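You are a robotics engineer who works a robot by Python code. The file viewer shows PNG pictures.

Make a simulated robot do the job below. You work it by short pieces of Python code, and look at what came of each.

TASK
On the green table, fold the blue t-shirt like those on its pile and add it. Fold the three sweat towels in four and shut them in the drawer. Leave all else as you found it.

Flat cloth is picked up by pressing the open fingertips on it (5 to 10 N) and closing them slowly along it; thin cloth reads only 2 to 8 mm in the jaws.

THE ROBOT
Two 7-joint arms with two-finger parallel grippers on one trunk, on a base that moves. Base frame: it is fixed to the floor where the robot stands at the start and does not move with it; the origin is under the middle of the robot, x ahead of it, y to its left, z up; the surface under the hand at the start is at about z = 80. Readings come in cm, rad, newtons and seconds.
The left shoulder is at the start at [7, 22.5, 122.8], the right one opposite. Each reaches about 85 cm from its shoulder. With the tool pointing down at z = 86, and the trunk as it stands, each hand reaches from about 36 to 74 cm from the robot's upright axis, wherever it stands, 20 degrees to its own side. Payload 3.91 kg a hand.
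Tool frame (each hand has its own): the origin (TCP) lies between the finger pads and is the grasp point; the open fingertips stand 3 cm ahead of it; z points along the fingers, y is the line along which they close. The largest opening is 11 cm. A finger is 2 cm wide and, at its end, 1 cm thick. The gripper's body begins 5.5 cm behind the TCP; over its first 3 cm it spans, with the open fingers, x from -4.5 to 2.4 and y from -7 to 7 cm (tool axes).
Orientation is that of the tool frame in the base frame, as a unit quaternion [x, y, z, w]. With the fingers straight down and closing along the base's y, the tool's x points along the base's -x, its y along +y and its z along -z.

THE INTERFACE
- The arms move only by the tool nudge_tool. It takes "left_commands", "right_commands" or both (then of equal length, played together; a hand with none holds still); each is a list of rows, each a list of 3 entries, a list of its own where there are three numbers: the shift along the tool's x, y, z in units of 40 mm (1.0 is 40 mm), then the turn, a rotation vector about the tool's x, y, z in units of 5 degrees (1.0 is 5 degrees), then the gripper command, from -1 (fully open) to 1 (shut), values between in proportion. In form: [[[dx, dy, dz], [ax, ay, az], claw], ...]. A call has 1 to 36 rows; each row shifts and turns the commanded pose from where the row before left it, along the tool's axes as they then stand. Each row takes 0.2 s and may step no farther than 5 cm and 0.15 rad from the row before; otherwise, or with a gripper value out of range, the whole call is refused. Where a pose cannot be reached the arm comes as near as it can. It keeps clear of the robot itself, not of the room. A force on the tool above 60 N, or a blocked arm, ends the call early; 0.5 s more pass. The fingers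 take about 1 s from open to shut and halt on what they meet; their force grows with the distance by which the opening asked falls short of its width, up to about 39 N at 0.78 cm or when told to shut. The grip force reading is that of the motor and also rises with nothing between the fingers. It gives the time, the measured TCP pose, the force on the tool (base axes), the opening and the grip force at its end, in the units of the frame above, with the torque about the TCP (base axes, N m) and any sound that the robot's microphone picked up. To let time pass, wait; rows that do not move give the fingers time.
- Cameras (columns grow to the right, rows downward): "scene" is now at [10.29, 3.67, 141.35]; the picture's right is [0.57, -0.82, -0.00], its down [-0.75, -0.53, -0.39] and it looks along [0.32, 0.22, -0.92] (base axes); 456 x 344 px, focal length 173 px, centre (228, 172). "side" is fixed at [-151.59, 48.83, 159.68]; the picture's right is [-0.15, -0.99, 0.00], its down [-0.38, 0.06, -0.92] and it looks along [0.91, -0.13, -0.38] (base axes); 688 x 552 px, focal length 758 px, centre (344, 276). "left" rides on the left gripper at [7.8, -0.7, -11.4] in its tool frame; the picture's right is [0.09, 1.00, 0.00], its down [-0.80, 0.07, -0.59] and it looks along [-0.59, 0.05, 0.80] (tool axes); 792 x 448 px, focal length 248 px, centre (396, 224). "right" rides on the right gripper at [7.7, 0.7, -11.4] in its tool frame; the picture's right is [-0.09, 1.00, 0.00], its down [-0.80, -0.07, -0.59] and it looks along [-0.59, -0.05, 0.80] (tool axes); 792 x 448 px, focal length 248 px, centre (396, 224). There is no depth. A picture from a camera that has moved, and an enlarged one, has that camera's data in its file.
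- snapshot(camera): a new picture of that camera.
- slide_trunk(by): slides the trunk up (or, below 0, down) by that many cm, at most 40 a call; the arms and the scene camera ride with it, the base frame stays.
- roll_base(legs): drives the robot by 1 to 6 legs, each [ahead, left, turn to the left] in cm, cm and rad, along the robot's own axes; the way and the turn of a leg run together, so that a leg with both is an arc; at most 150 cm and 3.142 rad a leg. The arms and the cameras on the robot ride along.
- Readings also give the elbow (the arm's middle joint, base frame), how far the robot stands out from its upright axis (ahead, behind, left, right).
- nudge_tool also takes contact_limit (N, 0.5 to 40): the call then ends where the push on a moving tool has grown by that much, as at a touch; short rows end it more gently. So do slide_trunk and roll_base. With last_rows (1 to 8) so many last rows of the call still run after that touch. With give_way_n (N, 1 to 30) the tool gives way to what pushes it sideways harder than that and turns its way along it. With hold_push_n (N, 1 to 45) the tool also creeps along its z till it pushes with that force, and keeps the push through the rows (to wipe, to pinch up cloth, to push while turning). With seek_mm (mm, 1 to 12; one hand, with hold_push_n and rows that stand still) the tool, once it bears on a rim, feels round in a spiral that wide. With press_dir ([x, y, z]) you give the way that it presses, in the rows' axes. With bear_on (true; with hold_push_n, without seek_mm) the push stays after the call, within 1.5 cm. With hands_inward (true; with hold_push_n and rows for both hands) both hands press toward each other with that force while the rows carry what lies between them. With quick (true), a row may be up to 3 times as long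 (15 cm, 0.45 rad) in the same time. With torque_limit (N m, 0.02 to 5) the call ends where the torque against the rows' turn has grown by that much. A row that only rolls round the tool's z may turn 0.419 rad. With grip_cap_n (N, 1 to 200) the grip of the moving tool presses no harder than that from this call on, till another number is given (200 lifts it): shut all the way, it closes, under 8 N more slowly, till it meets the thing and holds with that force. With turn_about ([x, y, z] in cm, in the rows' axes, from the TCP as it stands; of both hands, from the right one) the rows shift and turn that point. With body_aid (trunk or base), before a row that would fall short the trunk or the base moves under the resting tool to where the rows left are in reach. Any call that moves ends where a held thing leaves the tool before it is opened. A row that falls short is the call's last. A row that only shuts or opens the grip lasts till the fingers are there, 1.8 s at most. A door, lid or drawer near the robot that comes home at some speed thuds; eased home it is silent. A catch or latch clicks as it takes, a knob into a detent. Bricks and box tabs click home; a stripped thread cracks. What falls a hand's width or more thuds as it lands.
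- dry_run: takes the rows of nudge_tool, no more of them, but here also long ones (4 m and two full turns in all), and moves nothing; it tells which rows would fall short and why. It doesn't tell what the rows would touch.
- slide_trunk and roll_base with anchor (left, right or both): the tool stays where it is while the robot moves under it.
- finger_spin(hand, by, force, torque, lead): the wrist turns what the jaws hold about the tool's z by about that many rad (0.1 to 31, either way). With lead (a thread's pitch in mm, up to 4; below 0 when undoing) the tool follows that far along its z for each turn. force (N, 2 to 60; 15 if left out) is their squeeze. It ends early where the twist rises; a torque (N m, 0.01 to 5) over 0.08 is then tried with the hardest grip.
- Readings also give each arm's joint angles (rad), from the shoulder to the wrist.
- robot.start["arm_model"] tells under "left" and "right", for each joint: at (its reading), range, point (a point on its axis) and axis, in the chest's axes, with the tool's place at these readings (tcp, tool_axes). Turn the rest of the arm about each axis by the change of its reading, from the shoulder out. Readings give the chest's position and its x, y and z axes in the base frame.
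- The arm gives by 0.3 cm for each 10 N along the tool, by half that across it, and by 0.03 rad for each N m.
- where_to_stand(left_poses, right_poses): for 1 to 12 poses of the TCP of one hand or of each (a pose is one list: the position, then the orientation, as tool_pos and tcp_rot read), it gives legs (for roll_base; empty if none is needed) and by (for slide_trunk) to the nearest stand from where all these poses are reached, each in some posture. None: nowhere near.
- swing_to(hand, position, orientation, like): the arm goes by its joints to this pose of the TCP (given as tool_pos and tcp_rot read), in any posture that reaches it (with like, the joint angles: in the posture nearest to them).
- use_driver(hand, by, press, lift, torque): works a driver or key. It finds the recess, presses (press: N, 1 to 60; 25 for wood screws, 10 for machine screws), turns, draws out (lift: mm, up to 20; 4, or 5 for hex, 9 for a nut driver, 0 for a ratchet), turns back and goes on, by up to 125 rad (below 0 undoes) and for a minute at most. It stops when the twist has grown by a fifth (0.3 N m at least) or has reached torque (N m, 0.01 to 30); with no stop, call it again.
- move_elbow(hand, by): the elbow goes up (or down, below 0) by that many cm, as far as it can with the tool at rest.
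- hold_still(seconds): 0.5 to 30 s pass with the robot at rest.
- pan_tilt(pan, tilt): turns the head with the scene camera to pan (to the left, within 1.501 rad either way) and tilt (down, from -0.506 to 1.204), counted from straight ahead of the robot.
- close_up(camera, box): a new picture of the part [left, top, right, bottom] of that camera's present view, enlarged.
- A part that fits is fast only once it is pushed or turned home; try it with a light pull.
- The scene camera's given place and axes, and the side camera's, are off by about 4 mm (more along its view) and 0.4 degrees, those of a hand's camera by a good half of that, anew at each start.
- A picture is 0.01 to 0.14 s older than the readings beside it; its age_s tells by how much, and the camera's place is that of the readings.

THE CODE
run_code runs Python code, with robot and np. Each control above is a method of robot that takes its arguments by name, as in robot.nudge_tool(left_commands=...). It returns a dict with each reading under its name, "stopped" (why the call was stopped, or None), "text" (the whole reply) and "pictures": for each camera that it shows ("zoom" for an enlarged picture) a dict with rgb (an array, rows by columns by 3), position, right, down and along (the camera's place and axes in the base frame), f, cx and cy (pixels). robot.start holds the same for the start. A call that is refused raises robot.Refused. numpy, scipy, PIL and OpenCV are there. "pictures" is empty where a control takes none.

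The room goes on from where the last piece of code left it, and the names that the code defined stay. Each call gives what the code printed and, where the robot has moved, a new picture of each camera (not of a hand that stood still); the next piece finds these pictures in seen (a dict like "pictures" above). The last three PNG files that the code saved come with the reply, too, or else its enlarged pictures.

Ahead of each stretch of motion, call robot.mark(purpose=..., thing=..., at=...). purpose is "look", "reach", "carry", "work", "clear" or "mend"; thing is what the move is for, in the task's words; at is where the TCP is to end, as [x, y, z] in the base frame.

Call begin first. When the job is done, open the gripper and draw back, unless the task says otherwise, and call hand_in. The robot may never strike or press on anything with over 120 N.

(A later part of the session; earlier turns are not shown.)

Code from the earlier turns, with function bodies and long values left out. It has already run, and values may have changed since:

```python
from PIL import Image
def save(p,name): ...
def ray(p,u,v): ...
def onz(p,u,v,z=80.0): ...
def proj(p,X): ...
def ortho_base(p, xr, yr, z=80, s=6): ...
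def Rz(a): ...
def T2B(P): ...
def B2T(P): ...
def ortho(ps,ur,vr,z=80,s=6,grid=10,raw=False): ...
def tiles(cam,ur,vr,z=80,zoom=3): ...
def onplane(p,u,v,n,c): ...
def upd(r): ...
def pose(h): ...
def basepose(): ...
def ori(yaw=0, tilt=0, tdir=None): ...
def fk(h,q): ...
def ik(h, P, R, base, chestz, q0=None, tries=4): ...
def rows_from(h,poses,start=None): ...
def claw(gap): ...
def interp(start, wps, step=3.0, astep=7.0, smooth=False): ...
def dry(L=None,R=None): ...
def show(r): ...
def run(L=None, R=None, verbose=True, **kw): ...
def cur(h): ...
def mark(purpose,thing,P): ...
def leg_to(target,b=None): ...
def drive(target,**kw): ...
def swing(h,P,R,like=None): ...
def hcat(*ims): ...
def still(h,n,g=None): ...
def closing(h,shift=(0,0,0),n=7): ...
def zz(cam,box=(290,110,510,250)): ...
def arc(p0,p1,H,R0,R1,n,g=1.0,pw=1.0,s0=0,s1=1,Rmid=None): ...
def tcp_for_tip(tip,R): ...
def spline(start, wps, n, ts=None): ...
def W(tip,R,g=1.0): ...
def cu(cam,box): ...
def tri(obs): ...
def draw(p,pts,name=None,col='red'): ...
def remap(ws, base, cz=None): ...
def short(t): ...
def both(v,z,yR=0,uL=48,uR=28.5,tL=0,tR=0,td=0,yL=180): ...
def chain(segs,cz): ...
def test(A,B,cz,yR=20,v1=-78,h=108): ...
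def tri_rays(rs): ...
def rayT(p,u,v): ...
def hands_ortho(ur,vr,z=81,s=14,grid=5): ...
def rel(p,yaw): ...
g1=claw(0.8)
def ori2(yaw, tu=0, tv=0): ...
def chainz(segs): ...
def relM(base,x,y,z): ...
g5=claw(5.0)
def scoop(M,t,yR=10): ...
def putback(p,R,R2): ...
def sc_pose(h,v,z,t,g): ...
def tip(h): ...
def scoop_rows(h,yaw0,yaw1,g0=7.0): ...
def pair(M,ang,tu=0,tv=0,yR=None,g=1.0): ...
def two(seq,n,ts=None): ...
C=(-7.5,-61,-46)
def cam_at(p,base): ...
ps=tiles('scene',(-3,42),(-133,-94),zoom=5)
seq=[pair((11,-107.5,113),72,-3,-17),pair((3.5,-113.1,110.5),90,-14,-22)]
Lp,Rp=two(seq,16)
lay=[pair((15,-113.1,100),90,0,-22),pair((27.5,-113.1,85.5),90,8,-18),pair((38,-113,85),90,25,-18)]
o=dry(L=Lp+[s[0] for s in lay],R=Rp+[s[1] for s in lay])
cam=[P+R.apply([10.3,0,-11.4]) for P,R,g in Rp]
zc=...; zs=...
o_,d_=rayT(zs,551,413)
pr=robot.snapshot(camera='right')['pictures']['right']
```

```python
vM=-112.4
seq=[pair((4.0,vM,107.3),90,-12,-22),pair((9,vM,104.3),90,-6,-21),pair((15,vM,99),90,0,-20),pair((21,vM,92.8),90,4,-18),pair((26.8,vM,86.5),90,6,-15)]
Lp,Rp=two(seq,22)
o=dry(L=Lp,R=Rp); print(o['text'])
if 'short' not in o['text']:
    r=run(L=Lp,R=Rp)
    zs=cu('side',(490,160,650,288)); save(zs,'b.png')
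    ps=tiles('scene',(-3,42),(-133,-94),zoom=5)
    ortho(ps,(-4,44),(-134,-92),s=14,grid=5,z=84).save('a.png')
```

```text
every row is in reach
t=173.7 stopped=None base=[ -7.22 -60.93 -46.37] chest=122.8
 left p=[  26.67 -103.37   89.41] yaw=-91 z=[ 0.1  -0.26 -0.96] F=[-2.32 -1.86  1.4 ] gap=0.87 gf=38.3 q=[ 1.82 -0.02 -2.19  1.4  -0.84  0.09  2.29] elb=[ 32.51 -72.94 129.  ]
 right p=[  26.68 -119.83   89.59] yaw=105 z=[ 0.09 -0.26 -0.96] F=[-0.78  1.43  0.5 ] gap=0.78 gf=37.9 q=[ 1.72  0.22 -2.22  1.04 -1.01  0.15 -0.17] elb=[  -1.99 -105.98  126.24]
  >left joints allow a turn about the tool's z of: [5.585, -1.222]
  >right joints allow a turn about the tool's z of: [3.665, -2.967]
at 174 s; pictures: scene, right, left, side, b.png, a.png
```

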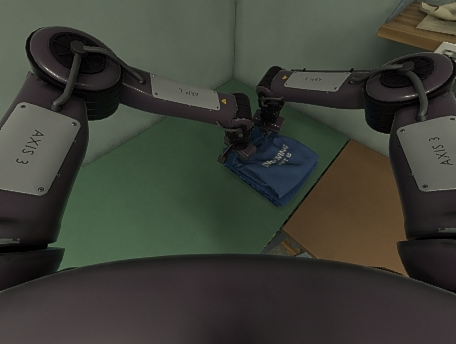

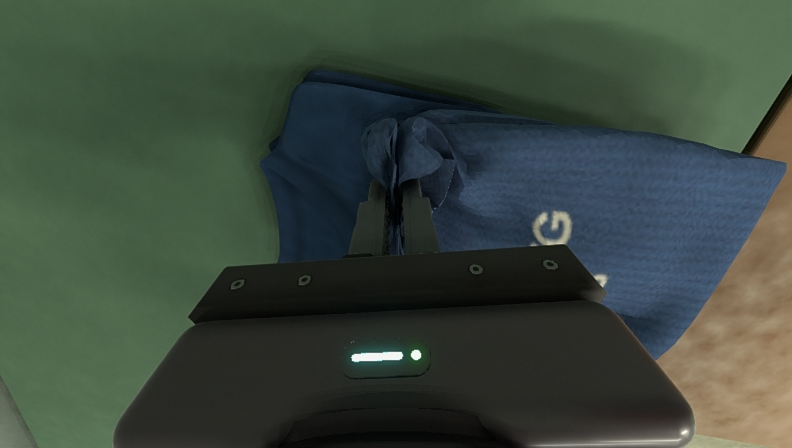

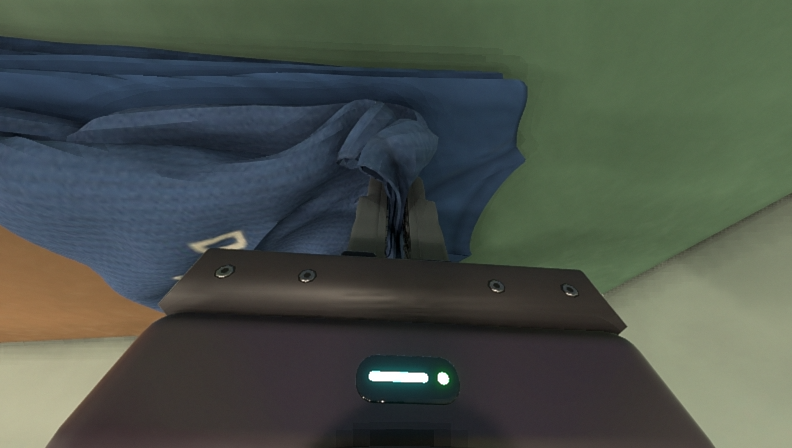

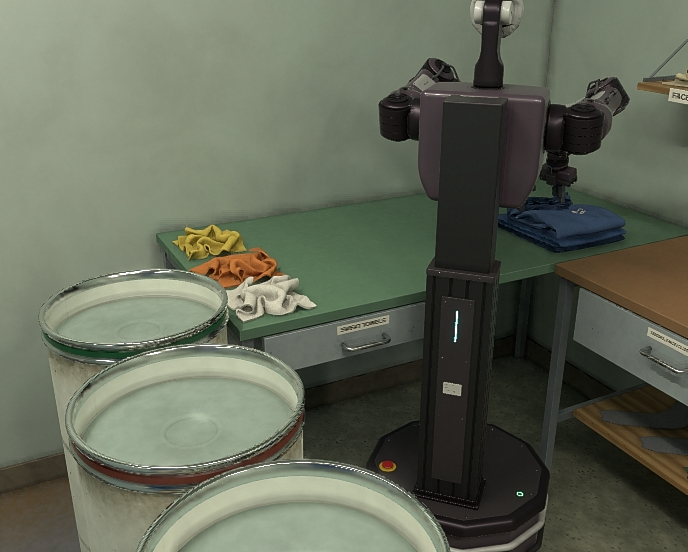

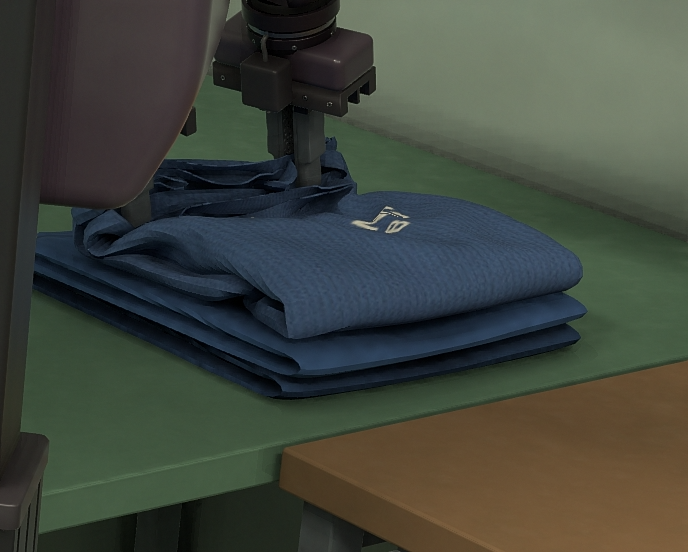

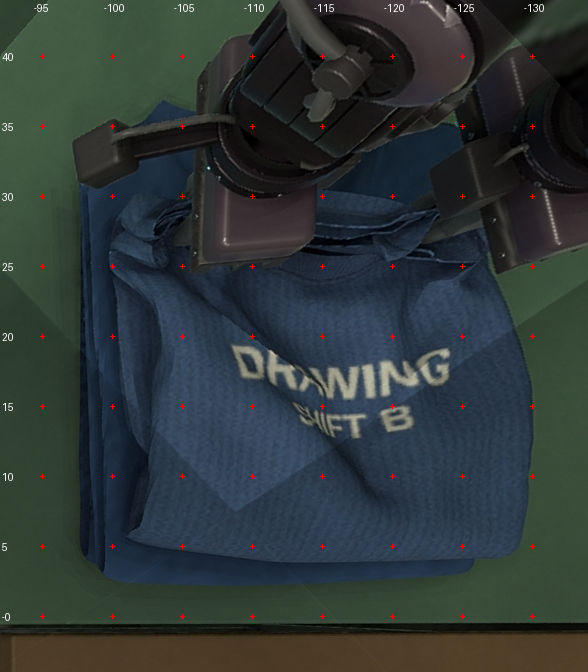

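```python
seq=[pair((27.6,vM+0.3,86.7),90,4,-13),pair((27.9,vM+0.3,86.7),90,4,-13,g=g5),pair((29.8,vM+0.3,86.7),90,7,-13,g=g5),pair((29.5,vM+0.3,92.5),90,7,-13,g=g5)]
Lp=interp(cur('left'),[s[0]+(n,) for s,n in zip(seq,(2,2,3,4))]);Rp=interp(cur('right'),[s[1]+(n,) for s,n in zip(seq,(2,2,3,4))])
o=dry(L=Lp,R=Rp); print(o['text'])
if 'short' not in o['text']:
    mark('clear','blue t-shirt',Rp[-1][0])
    r=run(L=Lp,R=Rp)
    zs=cu('side',(490,160,650,288)); save(zs,'b.png')
    hands_ortho((0,42),(-132,-94),z=86,s=18).save('a.png')
```

```text
every row is in reach
t=177.7 stopped=None base=[ -7.22 -60.93 -46.37] chest=122.9
 left p=[  29.18 -103.35   95.45] yaw=-91 z=[ 0.12 -0.22 -0.97] F=[0.35 0.09 0.2 ] gap=5.00 gf=0.0 q=[ 1.94  0.02 -2.16  1.41 -0.94  0.21  2.24] elb=[ 32.55 -71.51 132.2 ]
 right p=[  28.95 -119.8    95.46] yaw=105 z=[ 0.13 -0.22 -0.97] F=[-0.09  0.98 -0.5 ] gap=5.03 gf=0.0 q=[ 1.77  0.21 -2.12  0.96 -1.11  0.23 -0.25] elb=[  -1.75 -105.38  127.79]
  >left joints allow a turn about the tool's z of: [5.585, -1.047]
  >right joints allow a turn about the tool's z of: [3.665, -2.967]
at 178 s; pictures: scene, right, left, side, b.png, a.png
```

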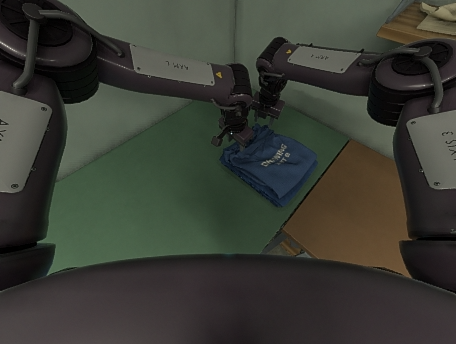

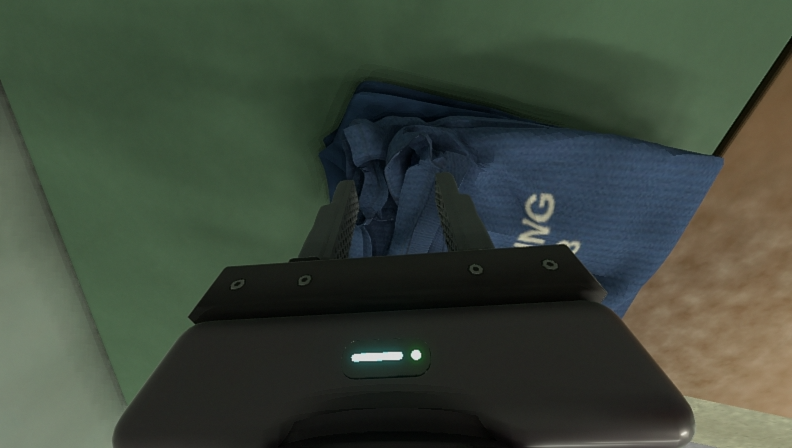

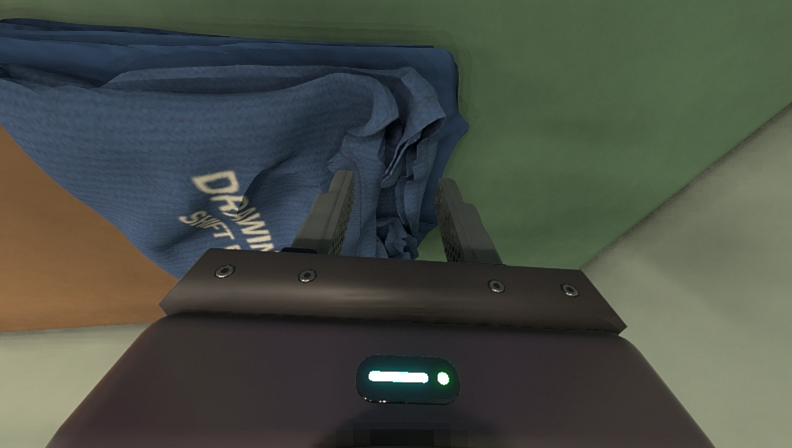

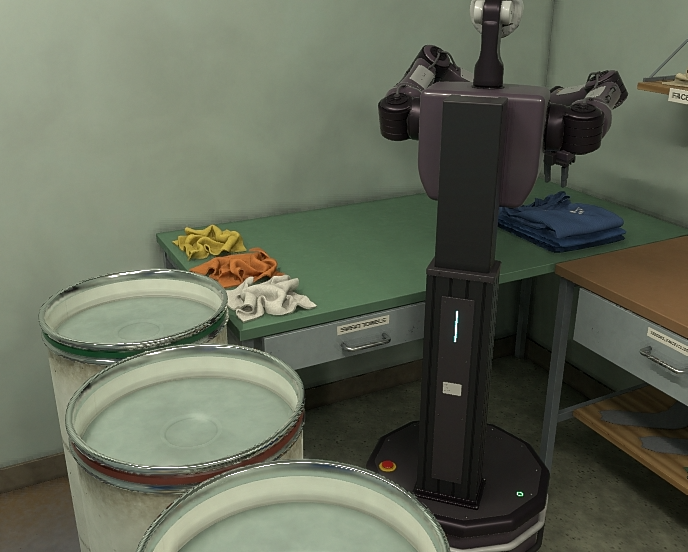

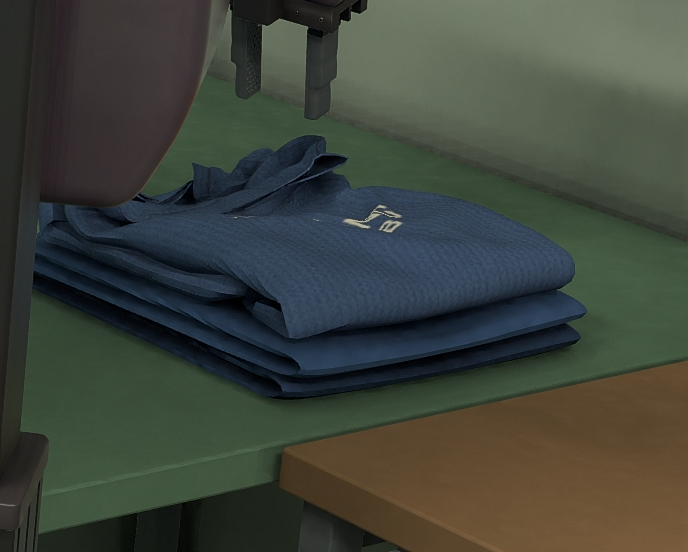

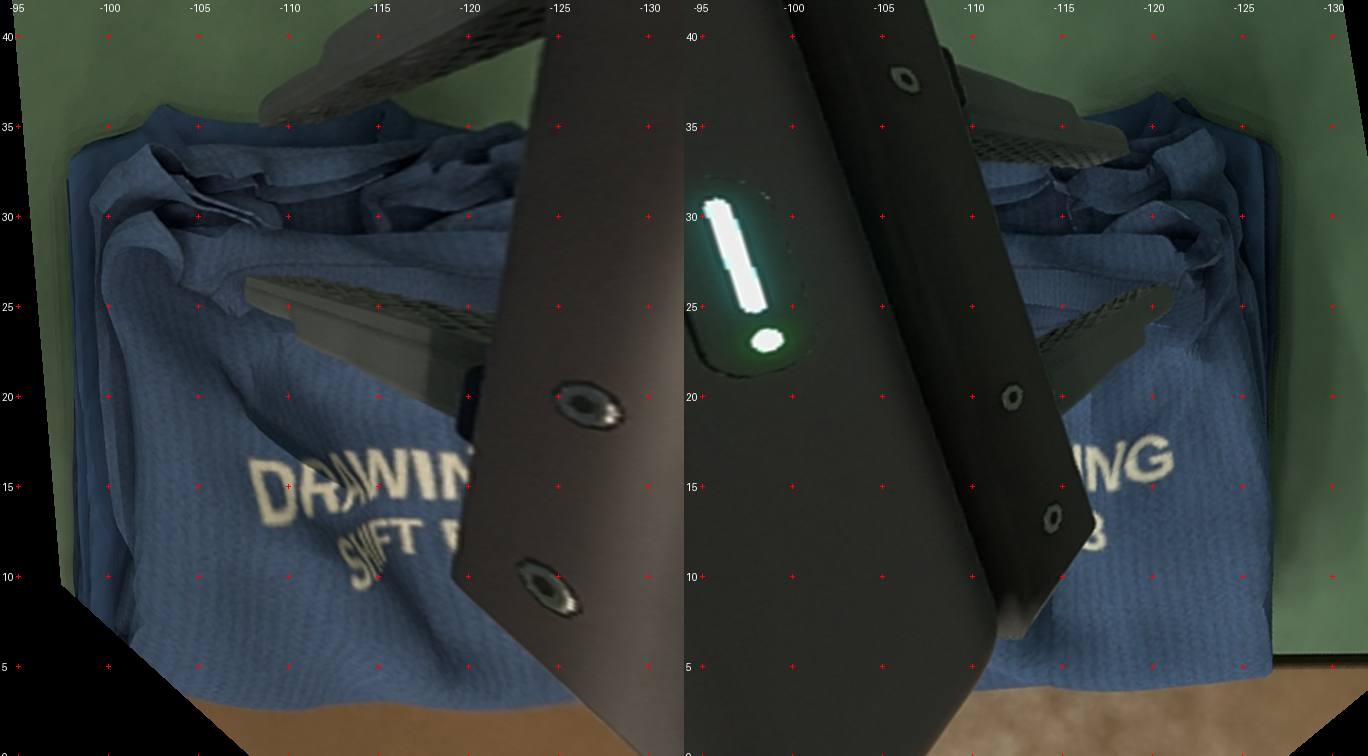

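```python
def T_(h,u,v,z,tu,tv,g=g1): return W((u,v,z),ori2(270 if h=='left' else 100,tu,tv),g)
Lw=[T_('left',20,-105.3,90.5,0,-10),T_('left',18.5,-105.3,85.7,0,-10),T_('left',27,-104.6,85.5,4,-10),T_('left',33,-103.2,85.1,10,-10),T_('left',38.5,-102,84.8,16,-10),T_('left',37.5,-101,91,16,-10)]
Rw=[T_('right',20,-120.5,90.5,0,-12),T_('right',18.5,-120.5,85.7,0,-12),T_('right',27,-121.3,85.5,4,-14),T_('right',33,-122.3,85.1,12,-16),T_('right',38.5,-123.3,84.8,22,-18),T_('right',37.5,-122,91,22,-18)]
ts=[0,4,6,11,15,19,22]
Lp=spline(cur('left'),Lw,26,ts);Rp=spline(cur('right'),Rw,26,ts)
o=dry(L=Lp,R=Rp); print(o['text'])
if 'short' not in o['text']:
    mark('work','blue t-shirt',Rp[-1][0])
    r=run(L=Lp,R=Rp)
    zs=cu('side',(490,160,650,288)); save(zs,'b.png')
    hands_ortho((0,42),(-132,-94),z=85.3,s=18).save('a.png')
    zc=cu('scene',(205,105,335,215)); Image.fromarray(zc['rgb']).resize((912,688),Image.LANCZOS).save('c.png')
```

```text
every row is in reach
t=184.1 stopped=None base=[ -7.22 -60.93 -46.37] chest=122.8
 left p=[  36.37 -100.52   93.64] yaw=-92 z=[ 0.28 -0.17 -0.95] F=[-0.5   0.38 -0.1 ] gap=0.71 gf=0.1 q=[ 1.89  0.09 -2.19  1.38 -1.04  0.08  2.11] elb=[ 34.42 -70.5  130.86]
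 right p=[  36.55 -120.89   93.66] yaw=97 z=[ 0.36 -0.29 -0.89] F=[ 0.16 -0.16  0.5 ] gap=0.80 gf=0.1 q=[ 1.66  0.14 -2.06  0.82 -0.87  0.09 -0.18] elb=[  -0.06 -104.57  124.35]
  >left joints allow a turn about the tool's z of: [5.236, -1.047]
  >right joints allow a turn about the tool's z of: [5.934, -3.142]
at 184 s; pictures: scene, right, left, side, b.png, a.png, c.png
```

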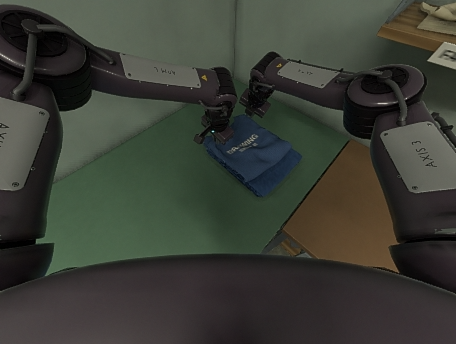

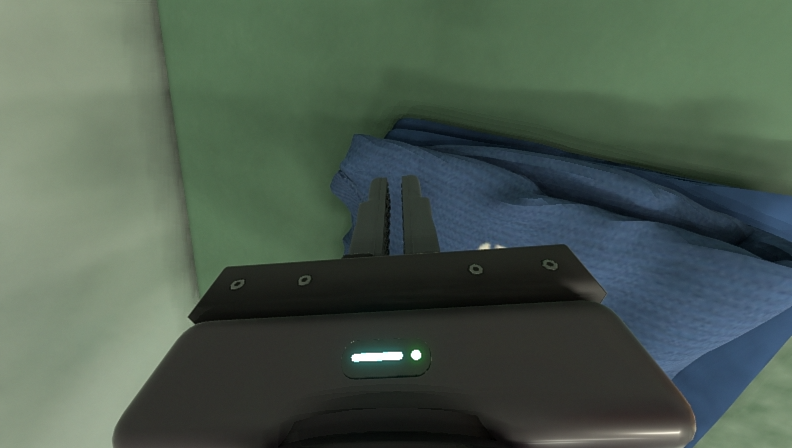

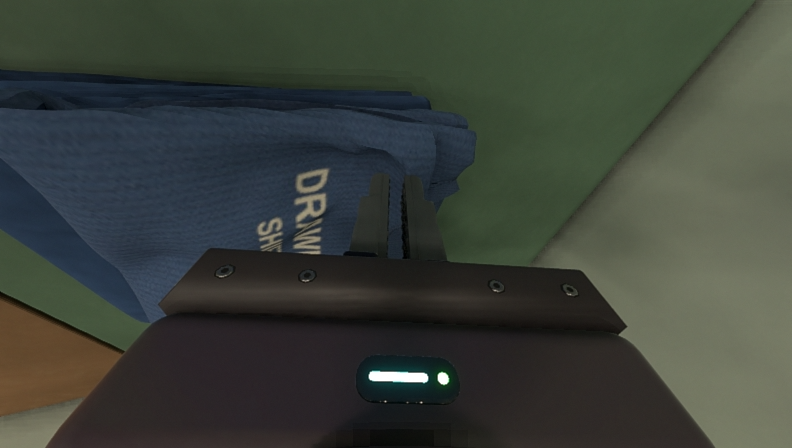

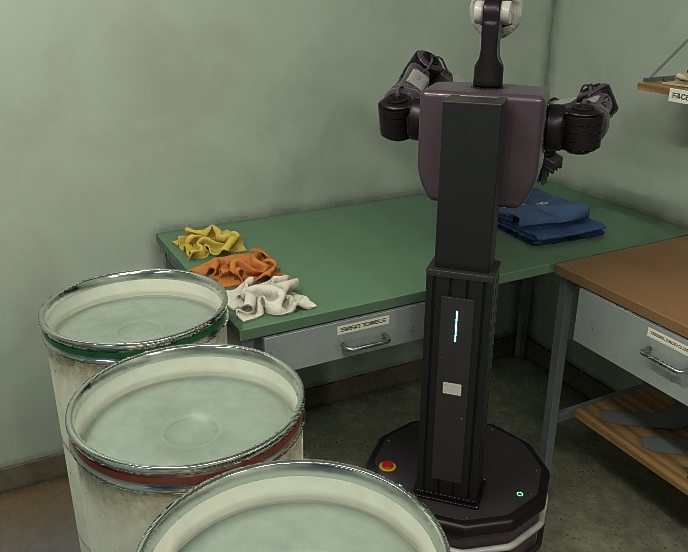

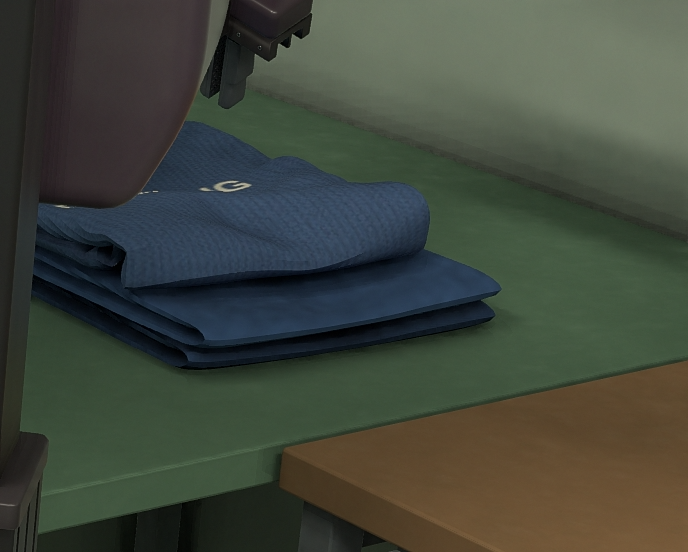

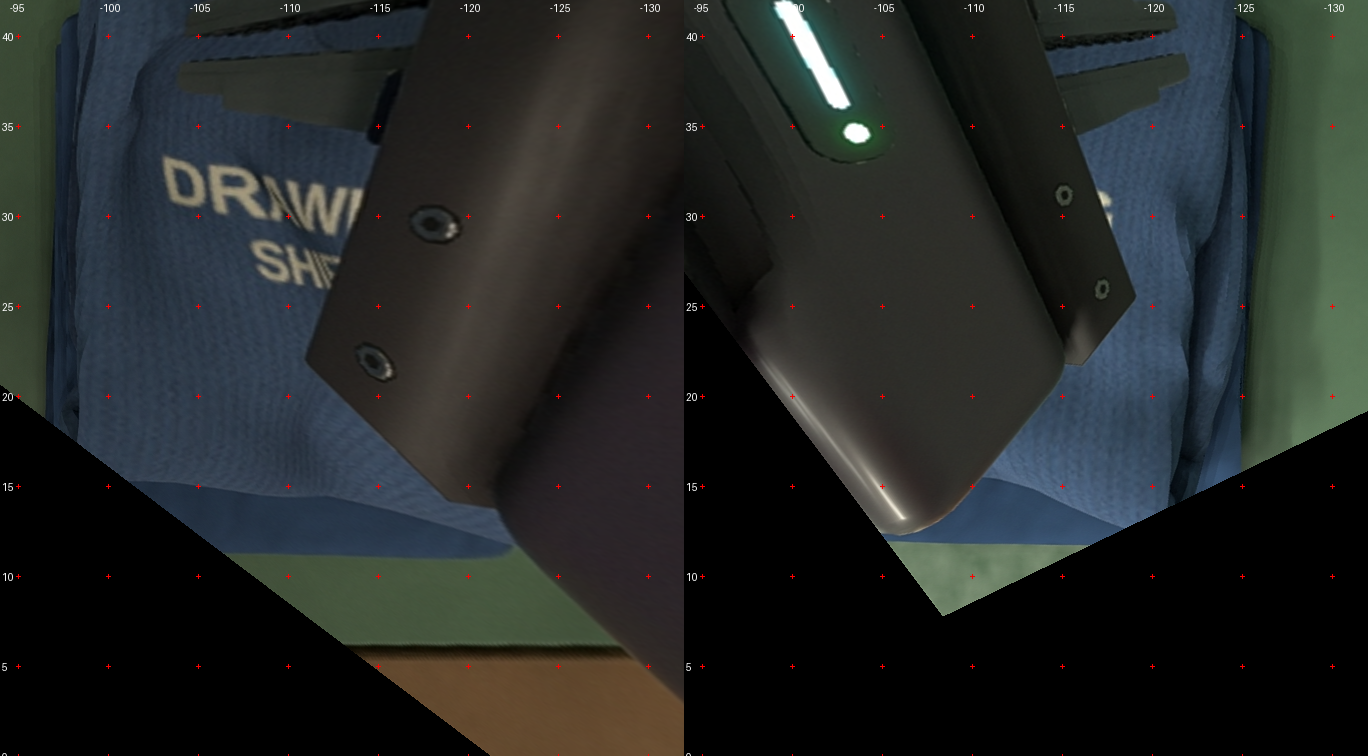

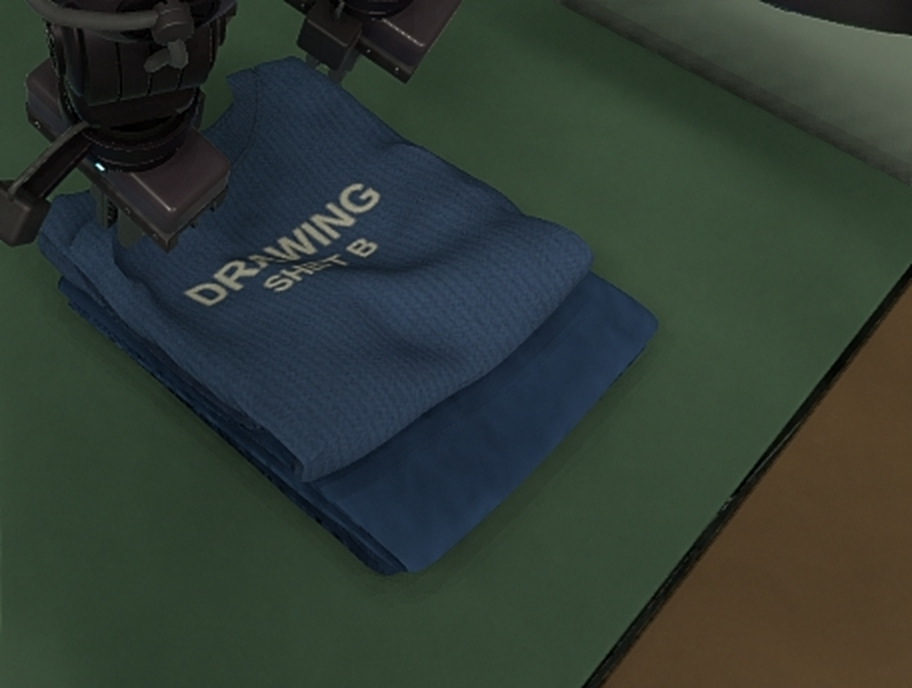

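```python
ps=tiles('scene',(0,55),(-133,-92),zoom=5)
pss=tiles('side',(0,55),(-133,-92),zoom=5)
hcat(ortho(ps,(0,56),(-134,-92),s=14,grid=5,z=82.8),ortho(pss,(0,56),(-134,-92),s=14,grid=5,z=82.8)).save('a.png')
hands_ortho((14,56),(-132,-94),z=84.5,s=18).save('b.png')
hcat(zz('left',(300,60,560,230)),zz('right',(280,90,540,260))).save('c.png')
```

```text
at 184 s; pictures: a.png, b.png, c.png
```

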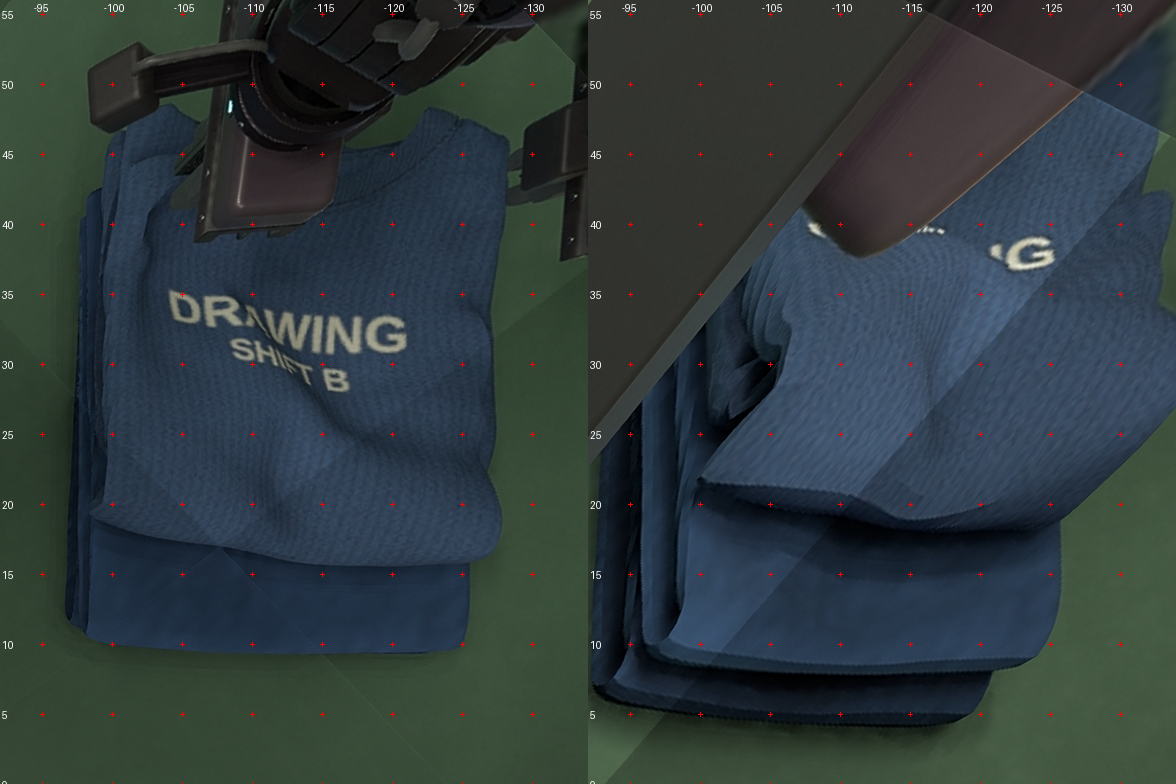

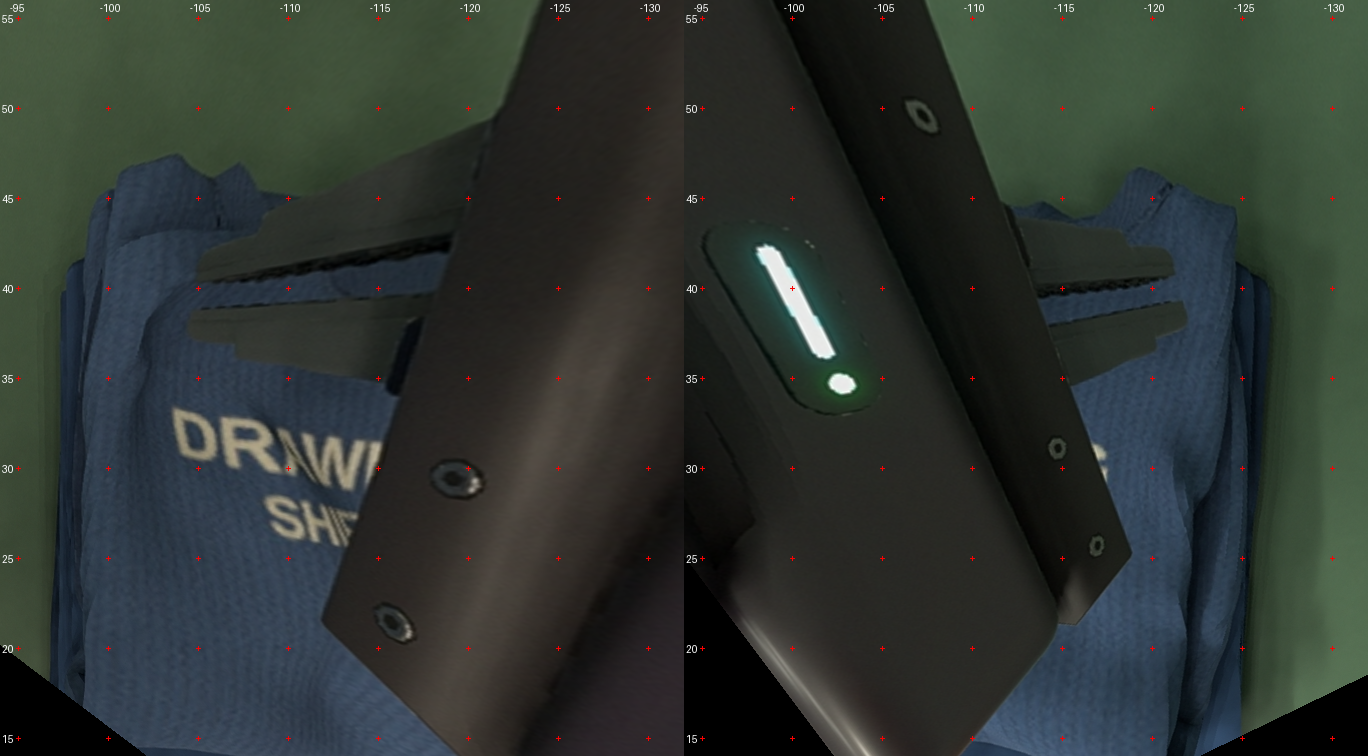

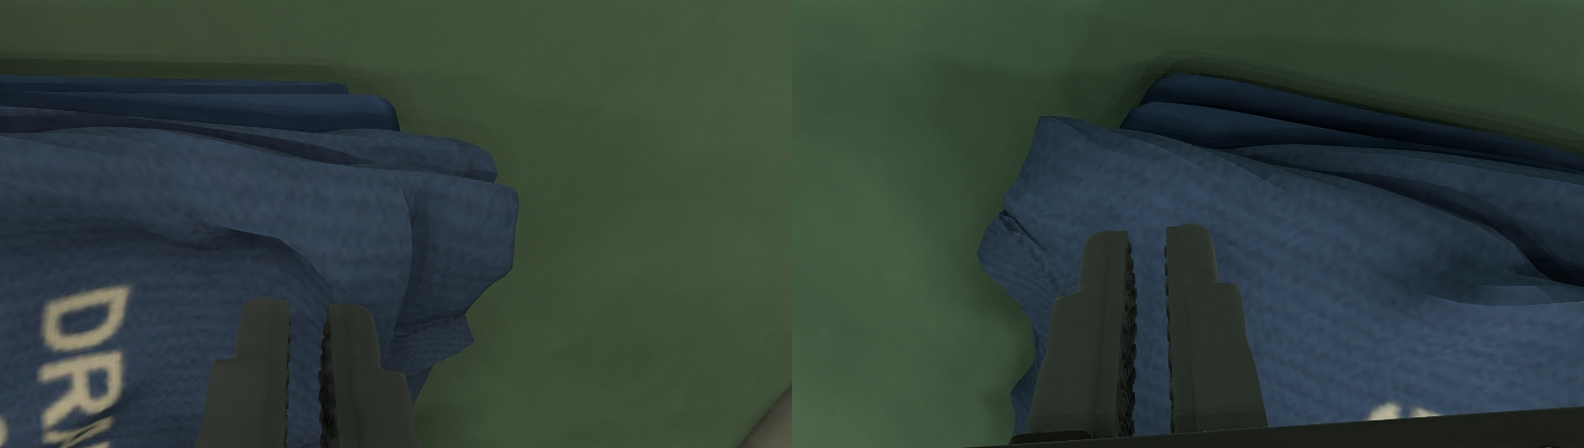

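```python
g0=claw(0.3)
Lw=[T_('left',15,-102.5,91,-4,-16,g0),T_('left',13,-103,88,-8,-18,g0),T_('left',13,-103,84.0,-8,-18,g0)]
Rw=[T_('right',14,-121.5,92,0,-10,g0),T_('right',12,-121.5,89,0,-8,g0),T_('right',12,-121.5,83.8,0,-8,g0)]
ts=[0,9,11,14]
Lp=spline(cur('left'),Lw,16,ts);Rp=spline(cur('right'),Rw,16,ts)
o=dry(L=Lp+[T_('left',13,-103,82.5,-8,-18,g0),T_('left',5.7,-104.7,82.5,-14,-22,g0)],R=Rp+[T_('right',12,-121.5,82.5,0,-8,g0),T_('right',5.6,-123.2,82.5,0,-8,g0)]); print(o['text'])
if 'short' not in o['text']:
    mark('mend','pile of t-shirts',Rp[-1][0])
    r=run(L=Lp,R=Rp,verbose=False)
    r=run(L=still('left',5),R=still('right',5),hold_push_n=5)
    save(cu('side',(490,160,650,288)),'b.png')
```

```text
every row is in reach
t=189.6 stopped=None base=[ -7.22 -60.93 -46.37] chest=122.6
 left p=[  13.61 -102.28   86.92] yaw=-89 z=[-0.13 -0.31 -0.94] F=[0.8 1.1 3.2] gap=0.51 gf=0.0 q=[ 1.65 -0.02 -2.01  1.51 -0.82 -0.03  2.36] elb=[ 33.06 -73.03 124.16]
 right p=[  11.72 -121.02   86.74] yaw=100 z=[ 0.   -0.14 -0.99] F=[-0.5  0.7  5.2] gap=0.36 gf=0.1 q=[ 1.74  0.64 -2.19  1.39 -1.07  0.08 -0.21] elb=[ -13.5  -110.49  125.55]
  >left joints allow a turn about the tool's z of: [2.269, -1.222]
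  >right joints allow a turn about the tool's z of: [3.491, -2.967]
at 190 s; pictures: scene, right, left, side, b.png
```

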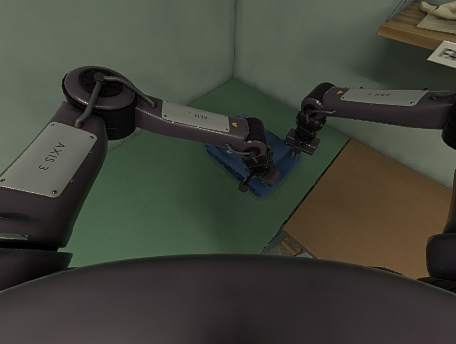

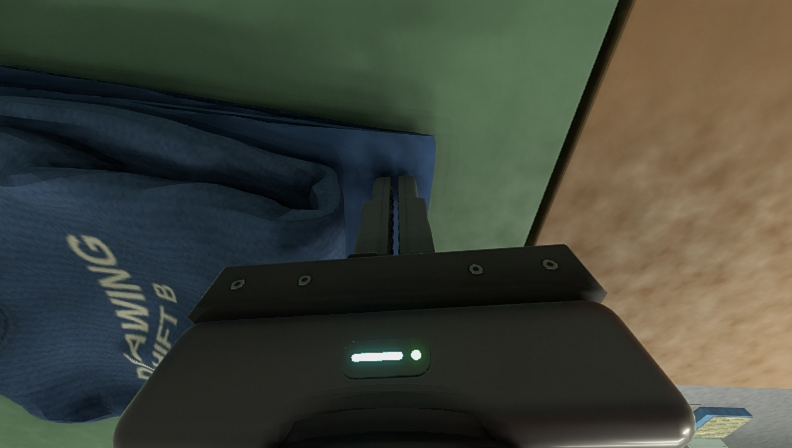

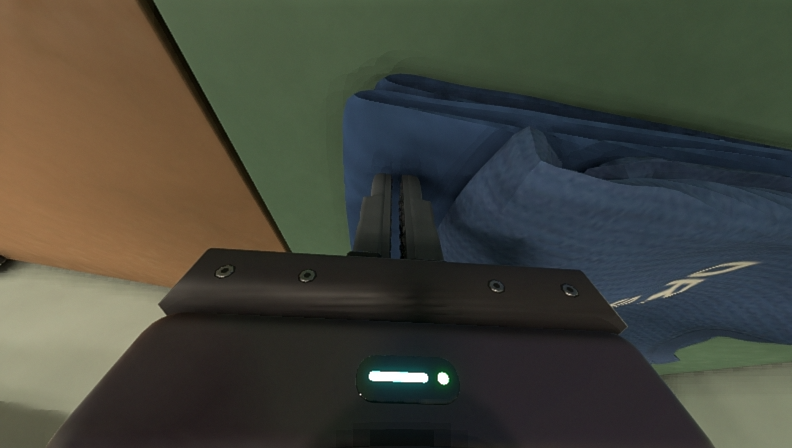

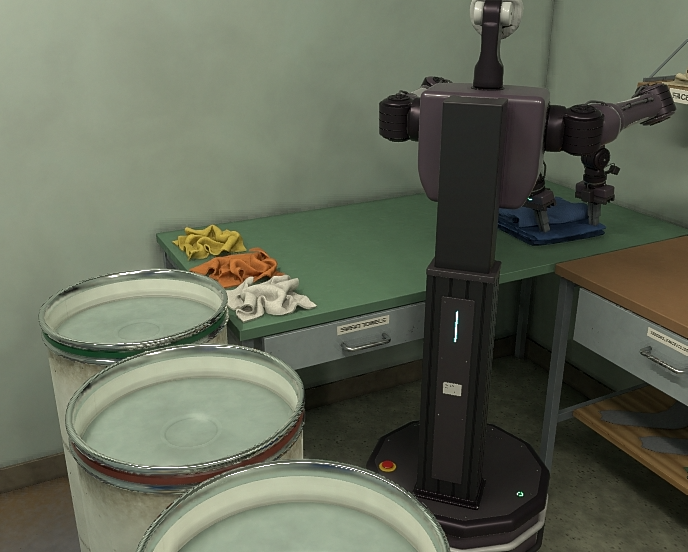

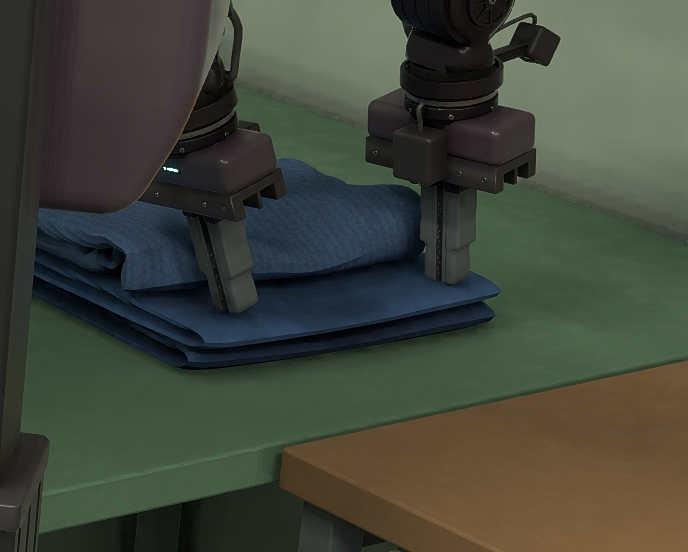

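```python
tl,tr=tip('left'),tip('right')
Lp=interp(cur('left'),[T_('left',*(tl+[-7.3,-1.7,0]),-10,-20,g0)+(12,)]);Rp=interp(cur('right'),[T_('right',*(tr+[-6.5,-1.7,0]),0,-8,g0)+(12,)])
o=dry(L=Lp,R=Rp); print(o['text'])
if 'short' not in o['text']:
    r=run(L=Lp,R=Rp,hold_push_n=5)
    save(cu('side',(490,160,650,288)),'b.png')
    ps=tiles('scene',(-3,45),(-133,-92),zoom=5);pss=tiles('side',(-3,45),(-133,-92),zoom=5)
    hcat(ortho(ps,(-4,44),(-134,-92),s=14,grid=5,z=82.8),ortho(pss,(-4,44),(-134,-92),s=14,grid=5,z=82.8)).save('a.png')
    hcat(zz('left',(330,40,730,266)),zz('right',(60,60,460,286))).save('c.png')
```

```text
every row is in reach
t=192.5 stopped=None base=[ -7.22 -60.93 -46.37] chest=122.6
 left p=[   6.52 -103.77   86.92] yaw=-88 z=[-0.17 -0.34 -0.92] F=[1.01 0.5  1.6 ] gap=0.52 gf=0.2 q=[ 1.59 -0.15 -1.96  1.46 -0.83 -0.1   2.42] elb=[ 29.28 -75.63 122.23]
 right p=[   5.53 -122.83   86.7 ] yaw=100 z=[ 0.01 -0.14 -0.99] F=[3.42 0.11 3.7 ] gap=0.38 gf=1.3 q=[ 1.78  0.83 -2.22  1.51 -1.06  0.03 -0.3 ] elb=[ -19.29 -111.09  125.62]
  >left joints allow a turn about the tool's z of: [1.571, -1.396]
  >right joints allow a turn about the tool's z of: [3.491, -2.793]
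at 193 s; pictures: scene, right, left, side, b.png, a.png, c.png
```

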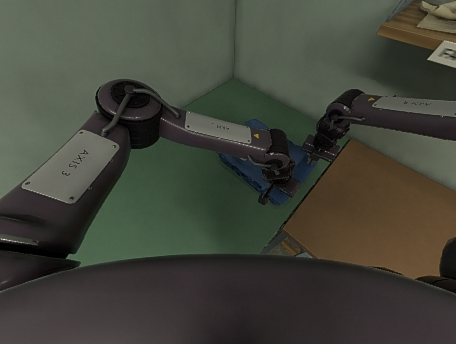

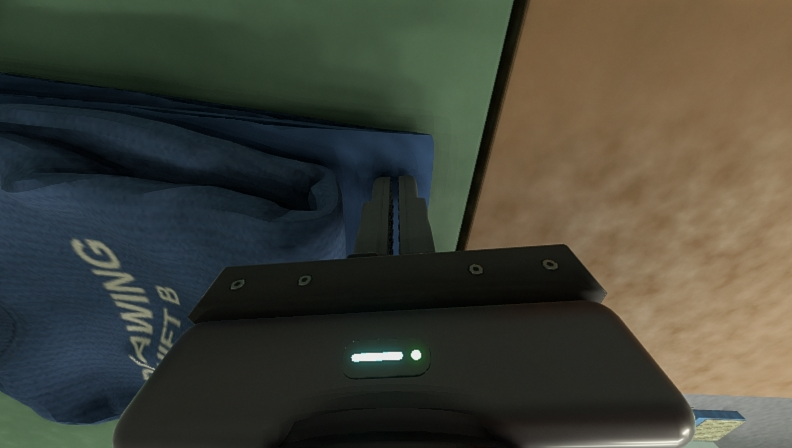

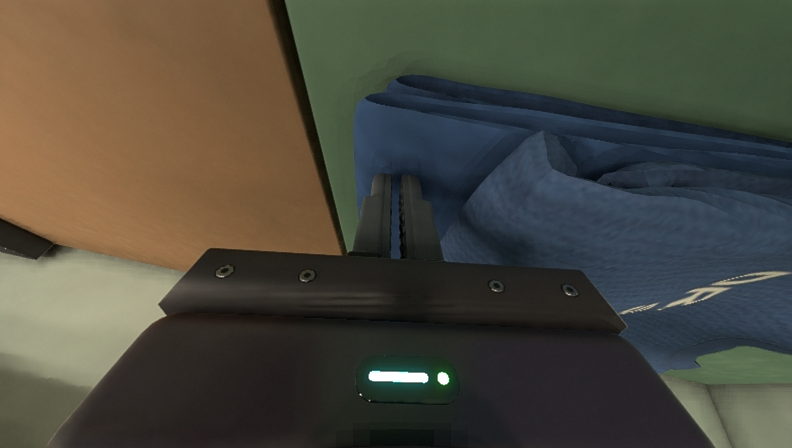

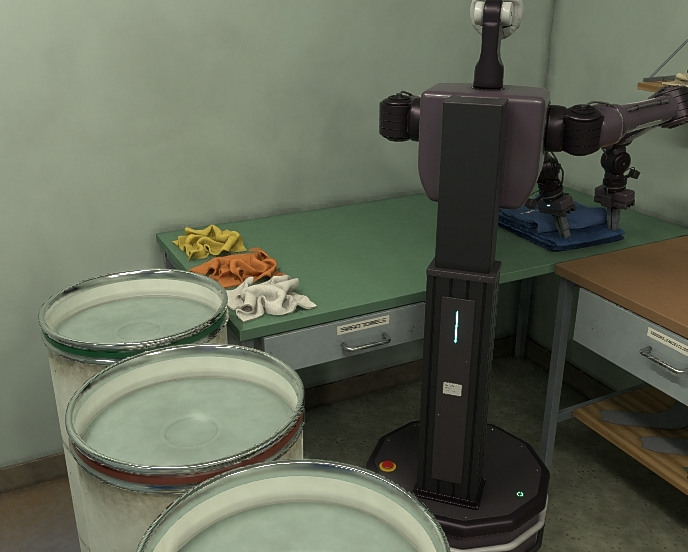

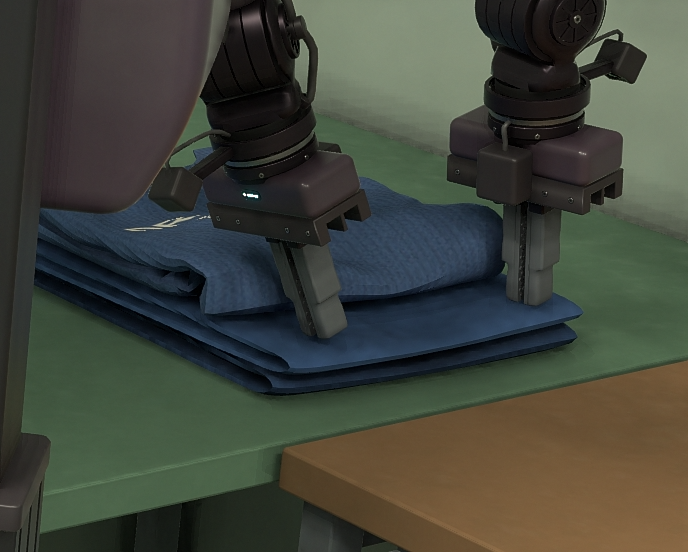

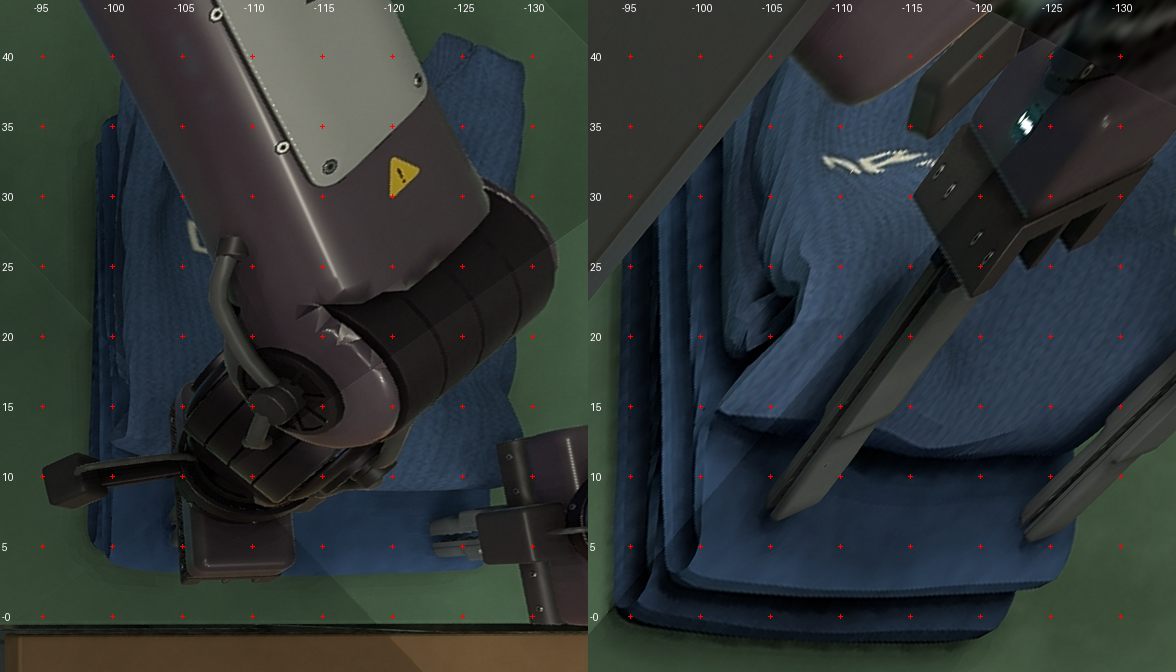

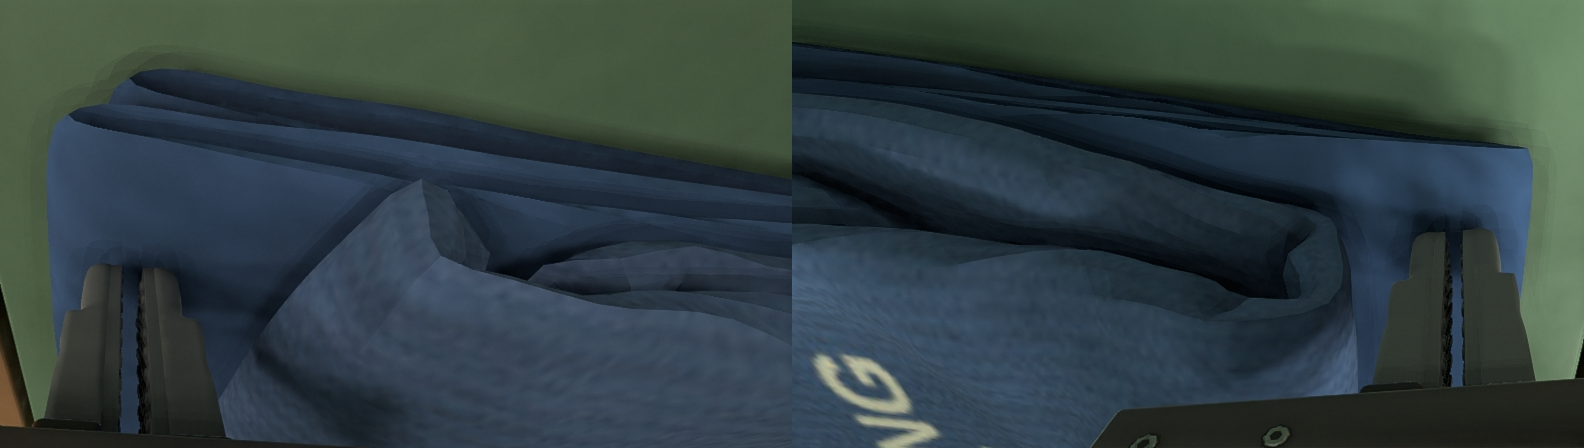

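```python
g55=claw(5.5)
tl,tr=tip('left'),tip('right')
Lw=[T_('left',tl[0],tl[1],87,-9,-20,g0),T_('left',7,-104.8,90,-4,-18,g55),T_('left',10.8,-104.5,89.5,5,-16,g55),T_('left',10.9,-104.5,84.9,7,-16,g55)]
Rw=[T_('right',tr[0],tr[1],87,0,-8,g0),T_('right',6,-122,90,3,-8,g55),T_('right',8.7,-121.5,89.7,8,-6,g55),T_('right',8.8,-121.5,84.7,9,-6,g55)]
ts=[0,2,4,6,10]
Lp=spline(cur('left'),Lw,14,ts);Rp=spline(cur('right'),Rw,14,ts)
o=dry(L=Lp+[T_('left',13,-104.5,84.5,12,-16,1),T_('left',9,-104.5,94,0,-20,1),T_('left',5,-104.5,86,-5,-22,1)],R=Rp+[T_('right',11,-121.5,84.5,14,-6,1),T_('right',8,-121.5,94,5,-10,1),T_('right',5,-121.5,86,5,-10,1)]); print(o['text'])
if 'short' not in o['text']:
    mark('mend','blue t-shirt',Rp[-1][0])
    r=run(L=Lp,R=Rp)
    save(cu('side',(490,160,650,288)),'b.png')
    hcat(zz('left',(280,60,620,252)),zz('right',(200,80,540,272))).save('c.png')
```

```text
every row is in reach
t=195.8 stopped=None base=[ -7.22 -60.93 -46.37] chest=122.8
 left p=[  10.38 -103.76   87.89] yaw=-91 z=[ 0.11 -0.27 -0.96] F=[ 0.09 -0.66  2.4 ] gap=5.50 gf=0.0 q=[ 1.6  -0.26 -1.92  1.34 -1.13 -0.18  2.42] elb=[ 26.29 -77.34 123.05]
 right p=[   7.86 -121.35   87.6 ] yaw=100 z=[ 0.15 -0.1  -0.98] F=[-0.57 -0.12  2.6 ] gap=5.48 gf=0.1 q=[ 1.73  0.91 -2.1   1.57 -1.    0.01 -0.32] elb=[ -21.43 -110.77  124.83]
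  >left joints allow a turn about the tool's z of: [1.047, -0.873]
  >right joints allow a turn about the tool's z of: [3.491, -2.793]
at 196 s; pictures: scene, right, left, side, b.png, c.png
```

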